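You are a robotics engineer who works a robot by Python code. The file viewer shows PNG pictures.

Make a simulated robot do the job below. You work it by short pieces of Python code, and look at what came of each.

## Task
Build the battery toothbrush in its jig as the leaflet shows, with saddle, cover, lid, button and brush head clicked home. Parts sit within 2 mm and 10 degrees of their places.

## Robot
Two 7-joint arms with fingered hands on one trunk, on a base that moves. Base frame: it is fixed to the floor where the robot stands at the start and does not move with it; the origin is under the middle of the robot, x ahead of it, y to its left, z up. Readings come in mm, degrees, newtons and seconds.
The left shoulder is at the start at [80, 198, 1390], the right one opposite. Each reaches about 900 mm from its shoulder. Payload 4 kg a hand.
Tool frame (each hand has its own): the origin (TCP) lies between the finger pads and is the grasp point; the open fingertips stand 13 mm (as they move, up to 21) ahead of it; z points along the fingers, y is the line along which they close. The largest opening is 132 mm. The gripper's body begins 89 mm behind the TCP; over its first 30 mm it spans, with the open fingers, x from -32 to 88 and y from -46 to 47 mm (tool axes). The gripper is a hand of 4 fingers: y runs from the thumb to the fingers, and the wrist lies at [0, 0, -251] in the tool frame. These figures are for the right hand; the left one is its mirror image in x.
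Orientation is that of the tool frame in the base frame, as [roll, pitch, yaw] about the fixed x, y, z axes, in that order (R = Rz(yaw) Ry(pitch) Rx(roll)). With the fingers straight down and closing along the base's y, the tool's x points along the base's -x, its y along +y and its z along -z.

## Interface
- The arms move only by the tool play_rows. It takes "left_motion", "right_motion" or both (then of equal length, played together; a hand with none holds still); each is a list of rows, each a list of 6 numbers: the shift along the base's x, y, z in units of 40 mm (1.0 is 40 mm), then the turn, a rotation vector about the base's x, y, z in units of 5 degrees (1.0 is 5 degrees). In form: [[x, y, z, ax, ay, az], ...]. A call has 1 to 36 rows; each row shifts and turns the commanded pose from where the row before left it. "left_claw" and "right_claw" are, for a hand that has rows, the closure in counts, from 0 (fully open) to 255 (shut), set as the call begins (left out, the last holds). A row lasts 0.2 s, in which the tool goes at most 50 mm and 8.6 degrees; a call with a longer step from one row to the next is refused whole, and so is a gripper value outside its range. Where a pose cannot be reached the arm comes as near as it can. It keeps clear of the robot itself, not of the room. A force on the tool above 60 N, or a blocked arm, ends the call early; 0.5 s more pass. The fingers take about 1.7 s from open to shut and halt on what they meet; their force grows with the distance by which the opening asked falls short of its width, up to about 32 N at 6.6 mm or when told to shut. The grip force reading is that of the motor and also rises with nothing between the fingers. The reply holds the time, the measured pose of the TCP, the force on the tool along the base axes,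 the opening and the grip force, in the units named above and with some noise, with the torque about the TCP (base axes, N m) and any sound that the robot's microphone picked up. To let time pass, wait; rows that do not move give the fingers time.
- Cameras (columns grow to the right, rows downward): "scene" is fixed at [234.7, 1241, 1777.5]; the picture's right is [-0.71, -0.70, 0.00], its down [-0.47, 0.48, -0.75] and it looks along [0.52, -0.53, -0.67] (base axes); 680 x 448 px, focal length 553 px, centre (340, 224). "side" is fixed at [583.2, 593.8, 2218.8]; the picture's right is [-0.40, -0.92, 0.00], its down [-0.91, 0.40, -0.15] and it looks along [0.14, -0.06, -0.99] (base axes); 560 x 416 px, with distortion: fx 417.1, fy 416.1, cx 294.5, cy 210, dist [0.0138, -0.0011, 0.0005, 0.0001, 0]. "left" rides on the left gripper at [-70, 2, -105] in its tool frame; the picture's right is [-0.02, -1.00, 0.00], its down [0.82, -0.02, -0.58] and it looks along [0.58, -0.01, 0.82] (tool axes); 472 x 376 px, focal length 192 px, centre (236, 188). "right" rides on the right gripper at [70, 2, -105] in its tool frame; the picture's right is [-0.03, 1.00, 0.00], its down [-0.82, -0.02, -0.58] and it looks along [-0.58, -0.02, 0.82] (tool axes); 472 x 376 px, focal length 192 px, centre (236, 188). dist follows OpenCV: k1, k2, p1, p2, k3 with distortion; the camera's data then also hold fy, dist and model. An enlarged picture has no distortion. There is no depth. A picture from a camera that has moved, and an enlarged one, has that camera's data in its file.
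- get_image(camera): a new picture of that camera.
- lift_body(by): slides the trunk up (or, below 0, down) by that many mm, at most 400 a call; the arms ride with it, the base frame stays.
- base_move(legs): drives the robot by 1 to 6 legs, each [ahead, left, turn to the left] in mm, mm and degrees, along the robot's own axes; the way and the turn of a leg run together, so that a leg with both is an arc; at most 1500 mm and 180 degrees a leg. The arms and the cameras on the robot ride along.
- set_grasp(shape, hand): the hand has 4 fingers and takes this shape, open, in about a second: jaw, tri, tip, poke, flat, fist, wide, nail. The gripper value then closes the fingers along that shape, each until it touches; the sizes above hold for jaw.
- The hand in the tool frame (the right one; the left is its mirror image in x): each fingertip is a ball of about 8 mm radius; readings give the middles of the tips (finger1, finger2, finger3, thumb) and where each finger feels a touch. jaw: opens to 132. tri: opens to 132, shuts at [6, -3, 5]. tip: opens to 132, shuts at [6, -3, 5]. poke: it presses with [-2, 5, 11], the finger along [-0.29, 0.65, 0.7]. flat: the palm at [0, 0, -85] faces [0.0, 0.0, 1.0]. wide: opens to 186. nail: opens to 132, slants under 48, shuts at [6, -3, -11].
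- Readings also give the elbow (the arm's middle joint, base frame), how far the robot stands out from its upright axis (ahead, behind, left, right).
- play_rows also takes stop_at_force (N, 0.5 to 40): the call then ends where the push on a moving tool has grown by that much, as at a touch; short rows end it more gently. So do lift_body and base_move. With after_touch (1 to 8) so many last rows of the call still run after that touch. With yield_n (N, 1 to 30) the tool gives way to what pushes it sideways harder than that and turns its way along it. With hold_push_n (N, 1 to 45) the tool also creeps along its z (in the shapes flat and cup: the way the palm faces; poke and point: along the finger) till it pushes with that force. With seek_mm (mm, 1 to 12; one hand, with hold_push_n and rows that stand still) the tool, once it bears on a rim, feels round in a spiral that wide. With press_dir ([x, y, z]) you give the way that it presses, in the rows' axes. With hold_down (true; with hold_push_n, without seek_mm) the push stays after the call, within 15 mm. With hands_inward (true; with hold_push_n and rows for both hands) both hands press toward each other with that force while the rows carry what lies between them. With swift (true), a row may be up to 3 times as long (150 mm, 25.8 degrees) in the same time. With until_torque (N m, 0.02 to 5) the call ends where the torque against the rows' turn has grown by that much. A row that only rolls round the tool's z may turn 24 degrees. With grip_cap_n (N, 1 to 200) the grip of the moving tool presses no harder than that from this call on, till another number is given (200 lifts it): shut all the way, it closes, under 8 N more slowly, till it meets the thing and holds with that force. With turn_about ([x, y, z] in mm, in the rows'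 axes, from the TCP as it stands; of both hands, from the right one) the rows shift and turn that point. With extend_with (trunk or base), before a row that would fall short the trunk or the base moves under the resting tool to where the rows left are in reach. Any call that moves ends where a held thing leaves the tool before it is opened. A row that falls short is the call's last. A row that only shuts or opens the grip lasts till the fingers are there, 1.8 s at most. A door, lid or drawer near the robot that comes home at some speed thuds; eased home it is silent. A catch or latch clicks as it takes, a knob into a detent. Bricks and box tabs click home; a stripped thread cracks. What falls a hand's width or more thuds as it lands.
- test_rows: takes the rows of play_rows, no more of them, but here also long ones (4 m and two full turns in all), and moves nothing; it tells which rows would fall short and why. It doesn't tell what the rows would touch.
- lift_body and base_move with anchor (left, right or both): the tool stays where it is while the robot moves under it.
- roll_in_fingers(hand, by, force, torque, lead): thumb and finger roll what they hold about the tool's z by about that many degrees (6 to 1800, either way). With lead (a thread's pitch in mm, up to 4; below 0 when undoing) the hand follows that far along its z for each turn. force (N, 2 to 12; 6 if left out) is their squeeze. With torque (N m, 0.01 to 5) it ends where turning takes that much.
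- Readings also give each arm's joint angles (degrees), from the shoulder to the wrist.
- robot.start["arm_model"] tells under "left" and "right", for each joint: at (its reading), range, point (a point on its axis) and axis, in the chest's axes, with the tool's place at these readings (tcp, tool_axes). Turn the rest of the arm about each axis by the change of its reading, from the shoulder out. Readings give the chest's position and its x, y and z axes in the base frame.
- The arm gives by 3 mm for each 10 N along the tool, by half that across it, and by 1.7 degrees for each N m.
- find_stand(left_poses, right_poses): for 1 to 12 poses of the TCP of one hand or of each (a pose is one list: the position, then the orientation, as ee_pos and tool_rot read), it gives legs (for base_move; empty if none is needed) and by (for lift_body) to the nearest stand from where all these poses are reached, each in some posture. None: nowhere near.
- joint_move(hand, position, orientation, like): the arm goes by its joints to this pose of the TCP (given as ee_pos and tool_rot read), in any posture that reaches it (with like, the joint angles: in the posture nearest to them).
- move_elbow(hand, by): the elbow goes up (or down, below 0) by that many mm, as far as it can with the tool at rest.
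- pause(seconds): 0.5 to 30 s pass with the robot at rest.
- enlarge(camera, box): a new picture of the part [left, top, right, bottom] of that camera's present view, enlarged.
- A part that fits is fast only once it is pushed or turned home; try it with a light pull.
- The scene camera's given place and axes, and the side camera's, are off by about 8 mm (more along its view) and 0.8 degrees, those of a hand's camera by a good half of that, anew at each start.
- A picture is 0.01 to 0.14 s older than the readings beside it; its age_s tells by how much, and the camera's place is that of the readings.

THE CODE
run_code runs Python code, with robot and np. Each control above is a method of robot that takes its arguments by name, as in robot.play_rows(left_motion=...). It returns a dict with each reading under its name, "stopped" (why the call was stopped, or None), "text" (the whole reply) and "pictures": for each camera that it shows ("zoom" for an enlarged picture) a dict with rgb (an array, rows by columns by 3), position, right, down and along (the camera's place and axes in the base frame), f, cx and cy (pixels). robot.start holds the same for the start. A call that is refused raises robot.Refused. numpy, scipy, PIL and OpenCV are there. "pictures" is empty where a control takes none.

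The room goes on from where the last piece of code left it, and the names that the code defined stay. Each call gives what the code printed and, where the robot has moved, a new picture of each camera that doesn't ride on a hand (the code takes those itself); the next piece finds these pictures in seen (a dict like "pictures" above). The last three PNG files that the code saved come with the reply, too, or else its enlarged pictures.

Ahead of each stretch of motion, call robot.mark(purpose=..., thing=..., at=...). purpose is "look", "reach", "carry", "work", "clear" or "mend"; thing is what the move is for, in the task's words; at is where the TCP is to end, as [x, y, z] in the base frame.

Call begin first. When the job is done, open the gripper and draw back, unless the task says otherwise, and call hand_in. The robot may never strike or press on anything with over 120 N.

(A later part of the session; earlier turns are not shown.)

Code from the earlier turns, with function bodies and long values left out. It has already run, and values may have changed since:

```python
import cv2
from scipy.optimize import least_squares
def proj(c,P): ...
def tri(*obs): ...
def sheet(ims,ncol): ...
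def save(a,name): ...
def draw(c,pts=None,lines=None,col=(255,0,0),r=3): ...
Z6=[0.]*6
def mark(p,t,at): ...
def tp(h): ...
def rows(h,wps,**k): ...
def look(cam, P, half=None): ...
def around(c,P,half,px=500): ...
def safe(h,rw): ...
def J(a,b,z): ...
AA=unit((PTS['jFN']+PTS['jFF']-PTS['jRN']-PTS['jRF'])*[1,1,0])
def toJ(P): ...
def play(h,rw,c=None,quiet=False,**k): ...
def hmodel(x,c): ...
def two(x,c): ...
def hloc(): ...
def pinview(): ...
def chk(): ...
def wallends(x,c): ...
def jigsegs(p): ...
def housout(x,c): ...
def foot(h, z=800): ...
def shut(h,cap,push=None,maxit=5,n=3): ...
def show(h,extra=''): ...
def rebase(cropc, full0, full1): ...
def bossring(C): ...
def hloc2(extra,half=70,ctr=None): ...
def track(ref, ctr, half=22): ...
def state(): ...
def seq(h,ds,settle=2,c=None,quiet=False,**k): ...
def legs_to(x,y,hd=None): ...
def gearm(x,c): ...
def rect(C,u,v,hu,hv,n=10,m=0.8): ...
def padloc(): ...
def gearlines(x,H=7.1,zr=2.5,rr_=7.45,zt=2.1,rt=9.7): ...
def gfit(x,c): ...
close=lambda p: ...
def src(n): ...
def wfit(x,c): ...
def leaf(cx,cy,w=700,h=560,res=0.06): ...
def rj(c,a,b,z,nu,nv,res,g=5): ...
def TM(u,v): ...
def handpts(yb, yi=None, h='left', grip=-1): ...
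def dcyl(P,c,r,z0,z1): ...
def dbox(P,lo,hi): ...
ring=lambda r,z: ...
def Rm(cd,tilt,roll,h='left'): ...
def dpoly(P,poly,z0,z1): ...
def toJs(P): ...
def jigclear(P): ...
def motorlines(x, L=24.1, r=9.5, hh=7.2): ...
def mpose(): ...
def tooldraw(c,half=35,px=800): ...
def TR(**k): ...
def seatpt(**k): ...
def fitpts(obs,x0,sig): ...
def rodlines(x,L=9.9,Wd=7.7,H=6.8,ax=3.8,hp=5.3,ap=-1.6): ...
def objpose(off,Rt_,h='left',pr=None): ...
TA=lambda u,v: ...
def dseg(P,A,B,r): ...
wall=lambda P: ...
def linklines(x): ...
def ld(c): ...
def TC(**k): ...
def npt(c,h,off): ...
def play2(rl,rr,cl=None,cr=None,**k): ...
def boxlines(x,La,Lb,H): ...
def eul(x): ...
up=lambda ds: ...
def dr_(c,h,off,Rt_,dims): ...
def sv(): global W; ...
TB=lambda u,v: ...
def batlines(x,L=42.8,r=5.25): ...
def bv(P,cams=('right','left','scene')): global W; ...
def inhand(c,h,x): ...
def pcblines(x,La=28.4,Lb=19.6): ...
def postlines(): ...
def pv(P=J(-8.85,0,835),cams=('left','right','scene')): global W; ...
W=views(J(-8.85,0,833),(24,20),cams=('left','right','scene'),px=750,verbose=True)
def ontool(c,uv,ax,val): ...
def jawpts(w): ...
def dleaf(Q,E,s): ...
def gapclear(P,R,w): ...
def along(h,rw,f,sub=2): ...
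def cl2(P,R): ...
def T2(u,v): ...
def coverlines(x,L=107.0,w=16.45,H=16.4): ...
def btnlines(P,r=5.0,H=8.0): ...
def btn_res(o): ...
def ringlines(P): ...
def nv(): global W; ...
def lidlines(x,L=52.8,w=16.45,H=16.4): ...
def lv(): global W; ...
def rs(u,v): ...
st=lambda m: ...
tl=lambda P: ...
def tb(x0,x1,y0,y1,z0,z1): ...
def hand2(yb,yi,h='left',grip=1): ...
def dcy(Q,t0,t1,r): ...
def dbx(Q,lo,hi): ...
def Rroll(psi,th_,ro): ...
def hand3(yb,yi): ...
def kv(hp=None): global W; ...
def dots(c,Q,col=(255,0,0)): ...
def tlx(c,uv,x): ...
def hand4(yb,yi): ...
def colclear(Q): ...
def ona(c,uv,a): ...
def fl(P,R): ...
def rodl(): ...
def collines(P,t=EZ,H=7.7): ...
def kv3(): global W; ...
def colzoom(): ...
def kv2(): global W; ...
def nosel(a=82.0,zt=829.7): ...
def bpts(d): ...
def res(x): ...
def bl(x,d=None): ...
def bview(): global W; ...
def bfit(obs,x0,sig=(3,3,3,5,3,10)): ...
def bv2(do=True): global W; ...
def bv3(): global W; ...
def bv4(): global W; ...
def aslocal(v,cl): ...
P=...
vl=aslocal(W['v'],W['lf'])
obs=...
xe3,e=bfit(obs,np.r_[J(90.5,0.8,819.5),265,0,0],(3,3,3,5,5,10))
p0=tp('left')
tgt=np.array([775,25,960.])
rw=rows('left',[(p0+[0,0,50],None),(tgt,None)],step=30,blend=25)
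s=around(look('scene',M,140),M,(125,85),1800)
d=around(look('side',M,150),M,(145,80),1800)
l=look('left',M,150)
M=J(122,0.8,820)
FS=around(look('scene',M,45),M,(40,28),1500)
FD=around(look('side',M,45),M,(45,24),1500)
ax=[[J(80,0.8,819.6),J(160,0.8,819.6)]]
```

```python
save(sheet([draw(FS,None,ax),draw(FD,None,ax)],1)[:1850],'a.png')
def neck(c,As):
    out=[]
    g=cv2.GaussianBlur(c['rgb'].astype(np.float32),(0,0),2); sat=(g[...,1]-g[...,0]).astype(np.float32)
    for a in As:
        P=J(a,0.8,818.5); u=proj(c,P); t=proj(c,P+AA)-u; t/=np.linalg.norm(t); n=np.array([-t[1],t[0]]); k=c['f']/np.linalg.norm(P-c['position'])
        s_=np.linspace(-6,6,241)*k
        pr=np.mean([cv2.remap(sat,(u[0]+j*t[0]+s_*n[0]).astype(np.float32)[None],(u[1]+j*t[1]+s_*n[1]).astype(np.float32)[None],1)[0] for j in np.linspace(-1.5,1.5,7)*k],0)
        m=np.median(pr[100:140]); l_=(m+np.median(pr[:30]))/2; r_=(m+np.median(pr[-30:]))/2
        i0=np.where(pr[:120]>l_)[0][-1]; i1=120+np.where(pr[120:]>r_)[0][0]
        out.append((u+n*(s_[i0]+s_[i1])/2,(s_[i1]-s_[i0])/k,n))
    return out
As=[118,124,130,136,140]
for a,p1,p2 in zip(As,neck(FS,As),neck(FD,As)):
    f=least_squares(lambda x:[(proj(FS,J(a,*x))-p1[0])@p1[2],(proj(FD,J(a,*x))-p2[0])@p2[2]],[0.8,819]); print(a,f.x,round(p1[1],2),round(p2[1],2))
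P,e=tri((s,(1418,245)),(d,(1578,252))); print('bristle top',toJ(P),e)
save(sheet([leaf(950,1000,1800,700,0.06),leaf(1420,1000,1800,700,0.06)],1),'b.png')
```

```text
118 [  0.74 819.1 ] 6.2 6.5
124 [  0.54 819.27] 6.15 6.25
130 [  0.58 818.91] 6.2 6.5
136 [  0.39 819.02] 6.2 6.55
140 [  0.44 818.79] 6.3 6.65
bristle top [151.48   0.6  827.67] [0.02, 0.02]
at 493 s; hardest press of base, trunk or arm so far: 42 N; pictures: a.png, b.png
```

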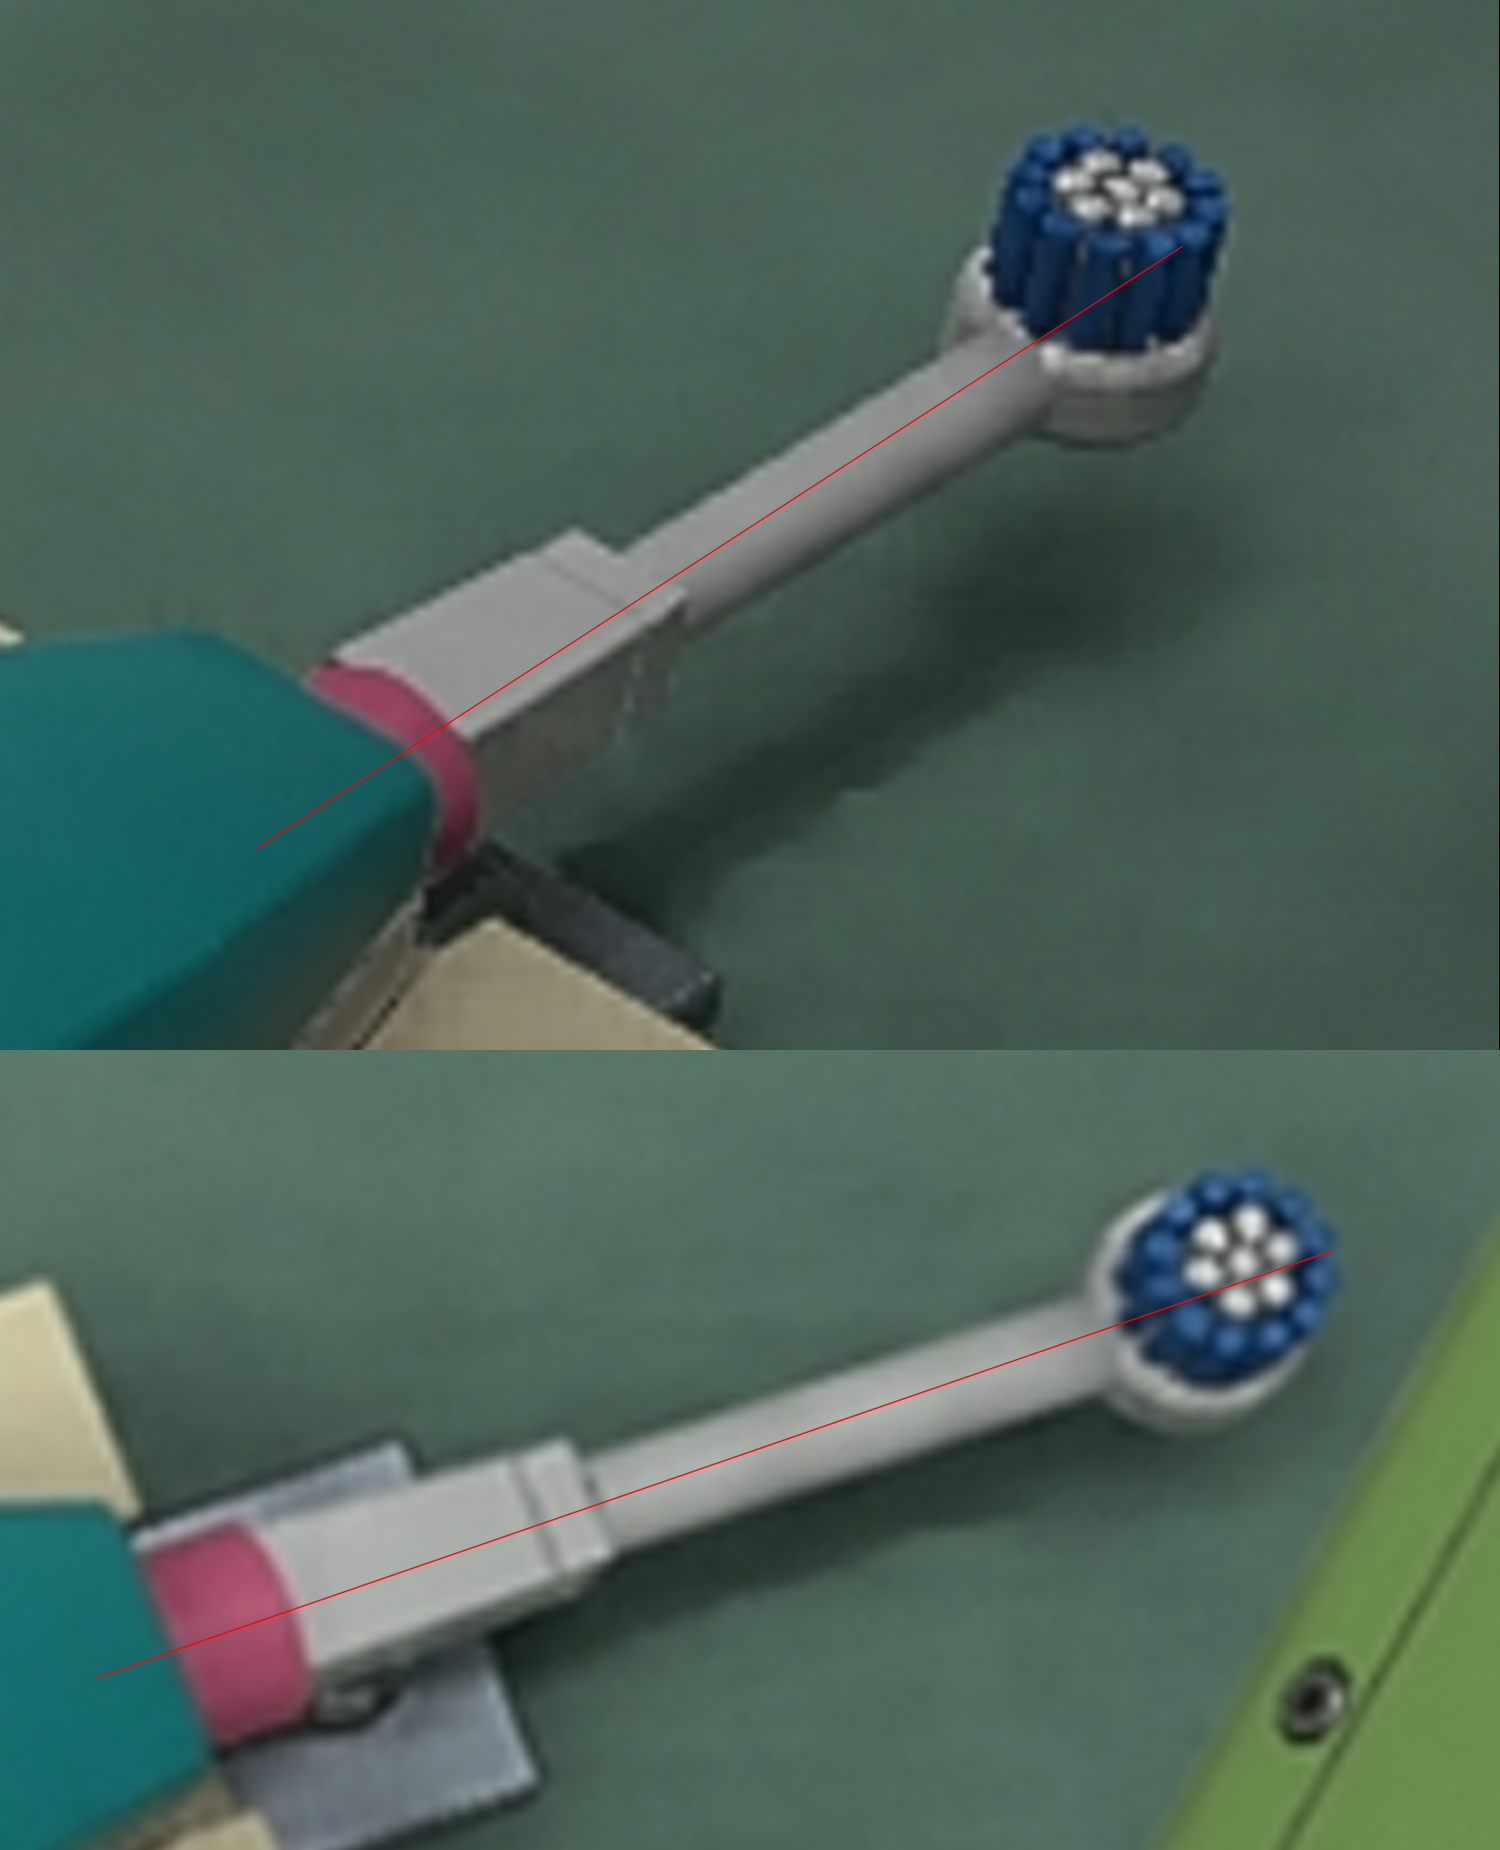

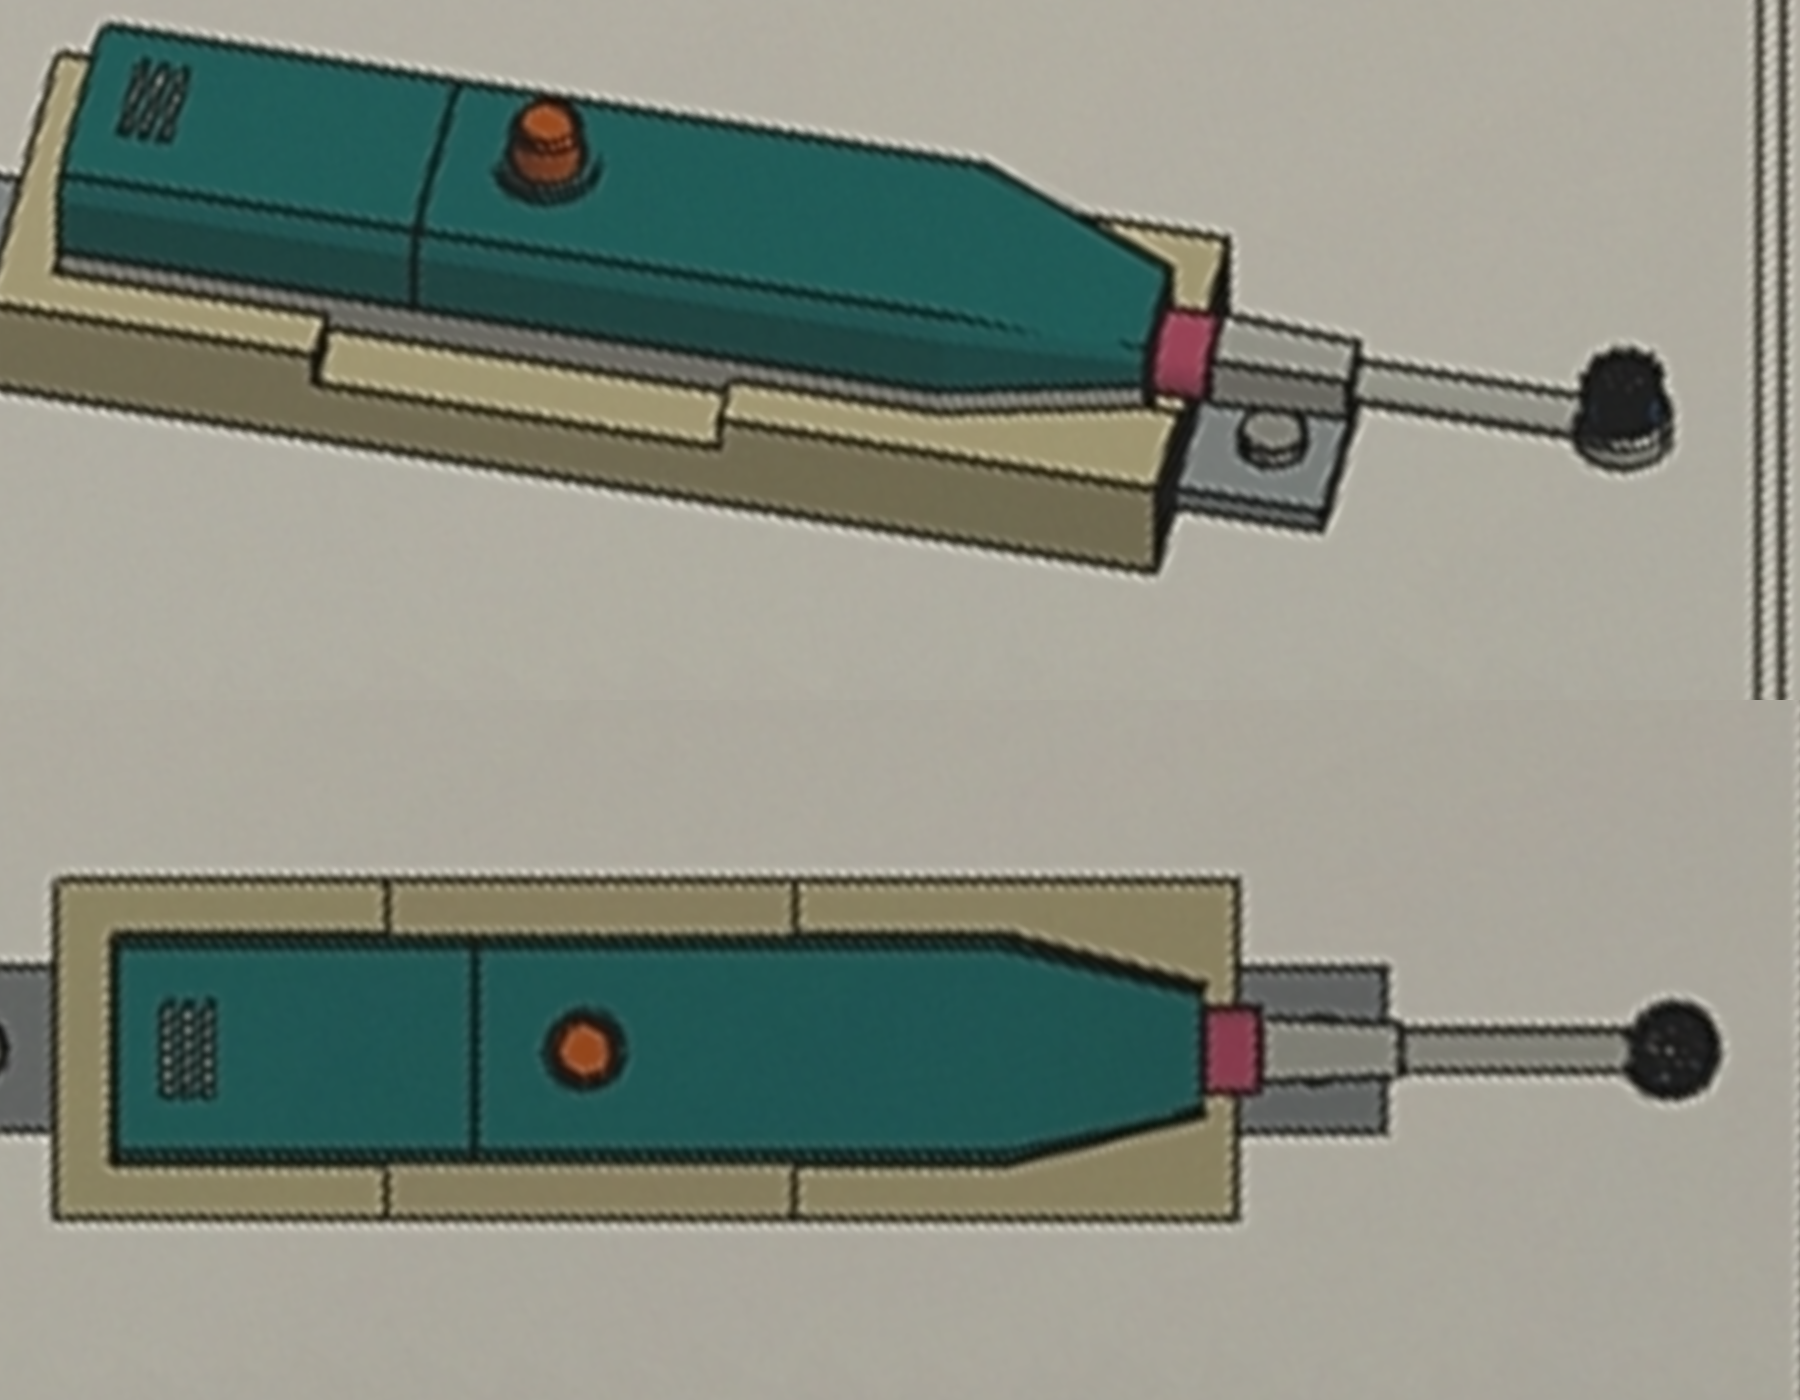

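```python
a0=robot.start['pictures']['scene']['rgb']; a1=robot.get_image(camera='scene')['pictures']['scene']['rgb']
b0=robot.start['pictures']['side']['rgb']; b1=robot.get_image(camera='side')['pictures']['side']['rgb']
up=lambda x,k:cv2.resize(x,None,fx=k,fy=k,interpolation=cv2.INTER_CUBIC)
save(sheet([up(a0,1.35),up(a1,1.35),up(b0,1.6),up(b1,1.6)],2),'a.png')
```

```text
at 493 s; hardest press of base, trunk or arm so far: 42 N; pictures: a.png
```

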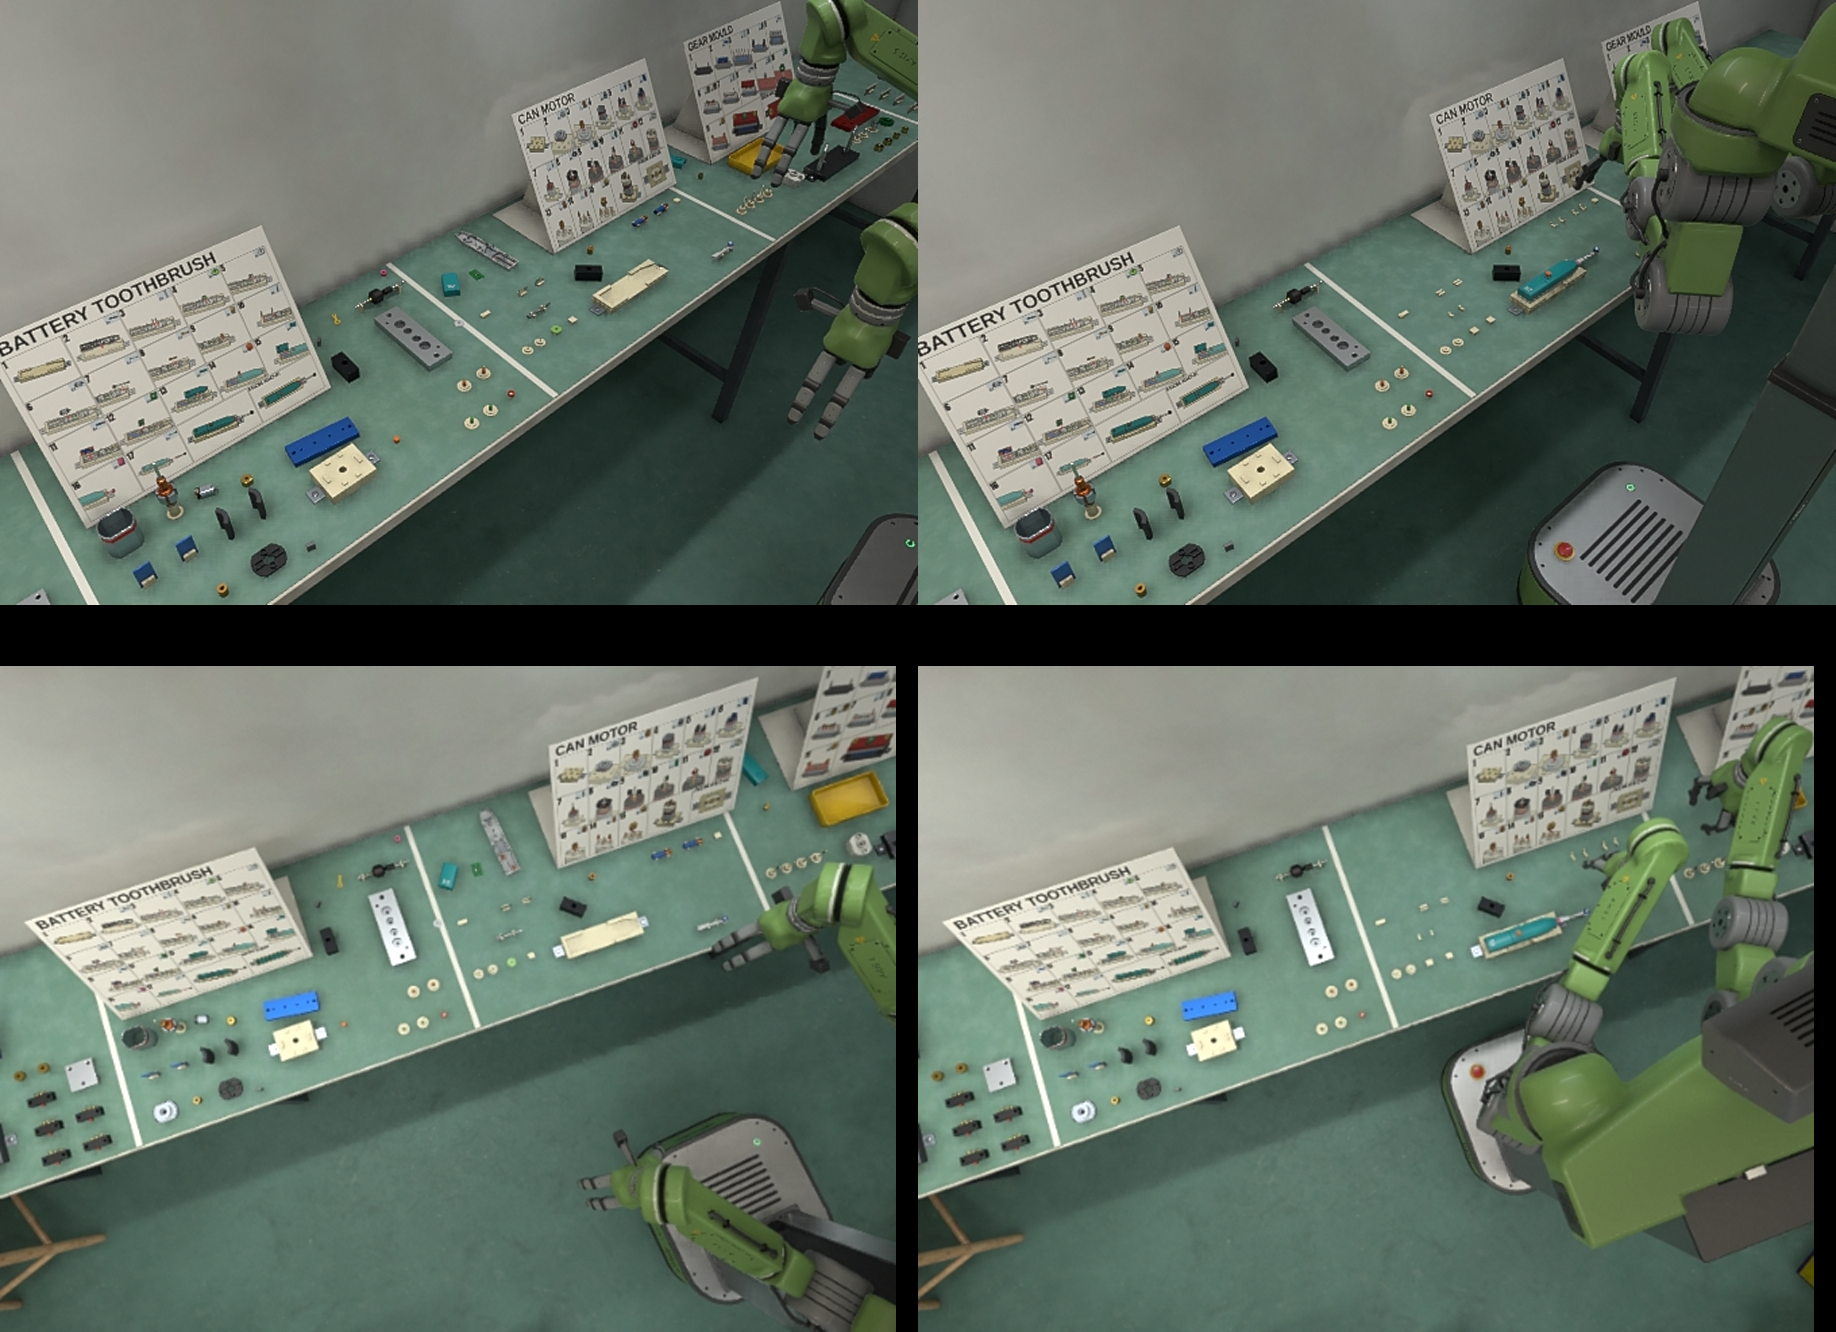

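Request:
hand_in()

```text
Handed in.
```

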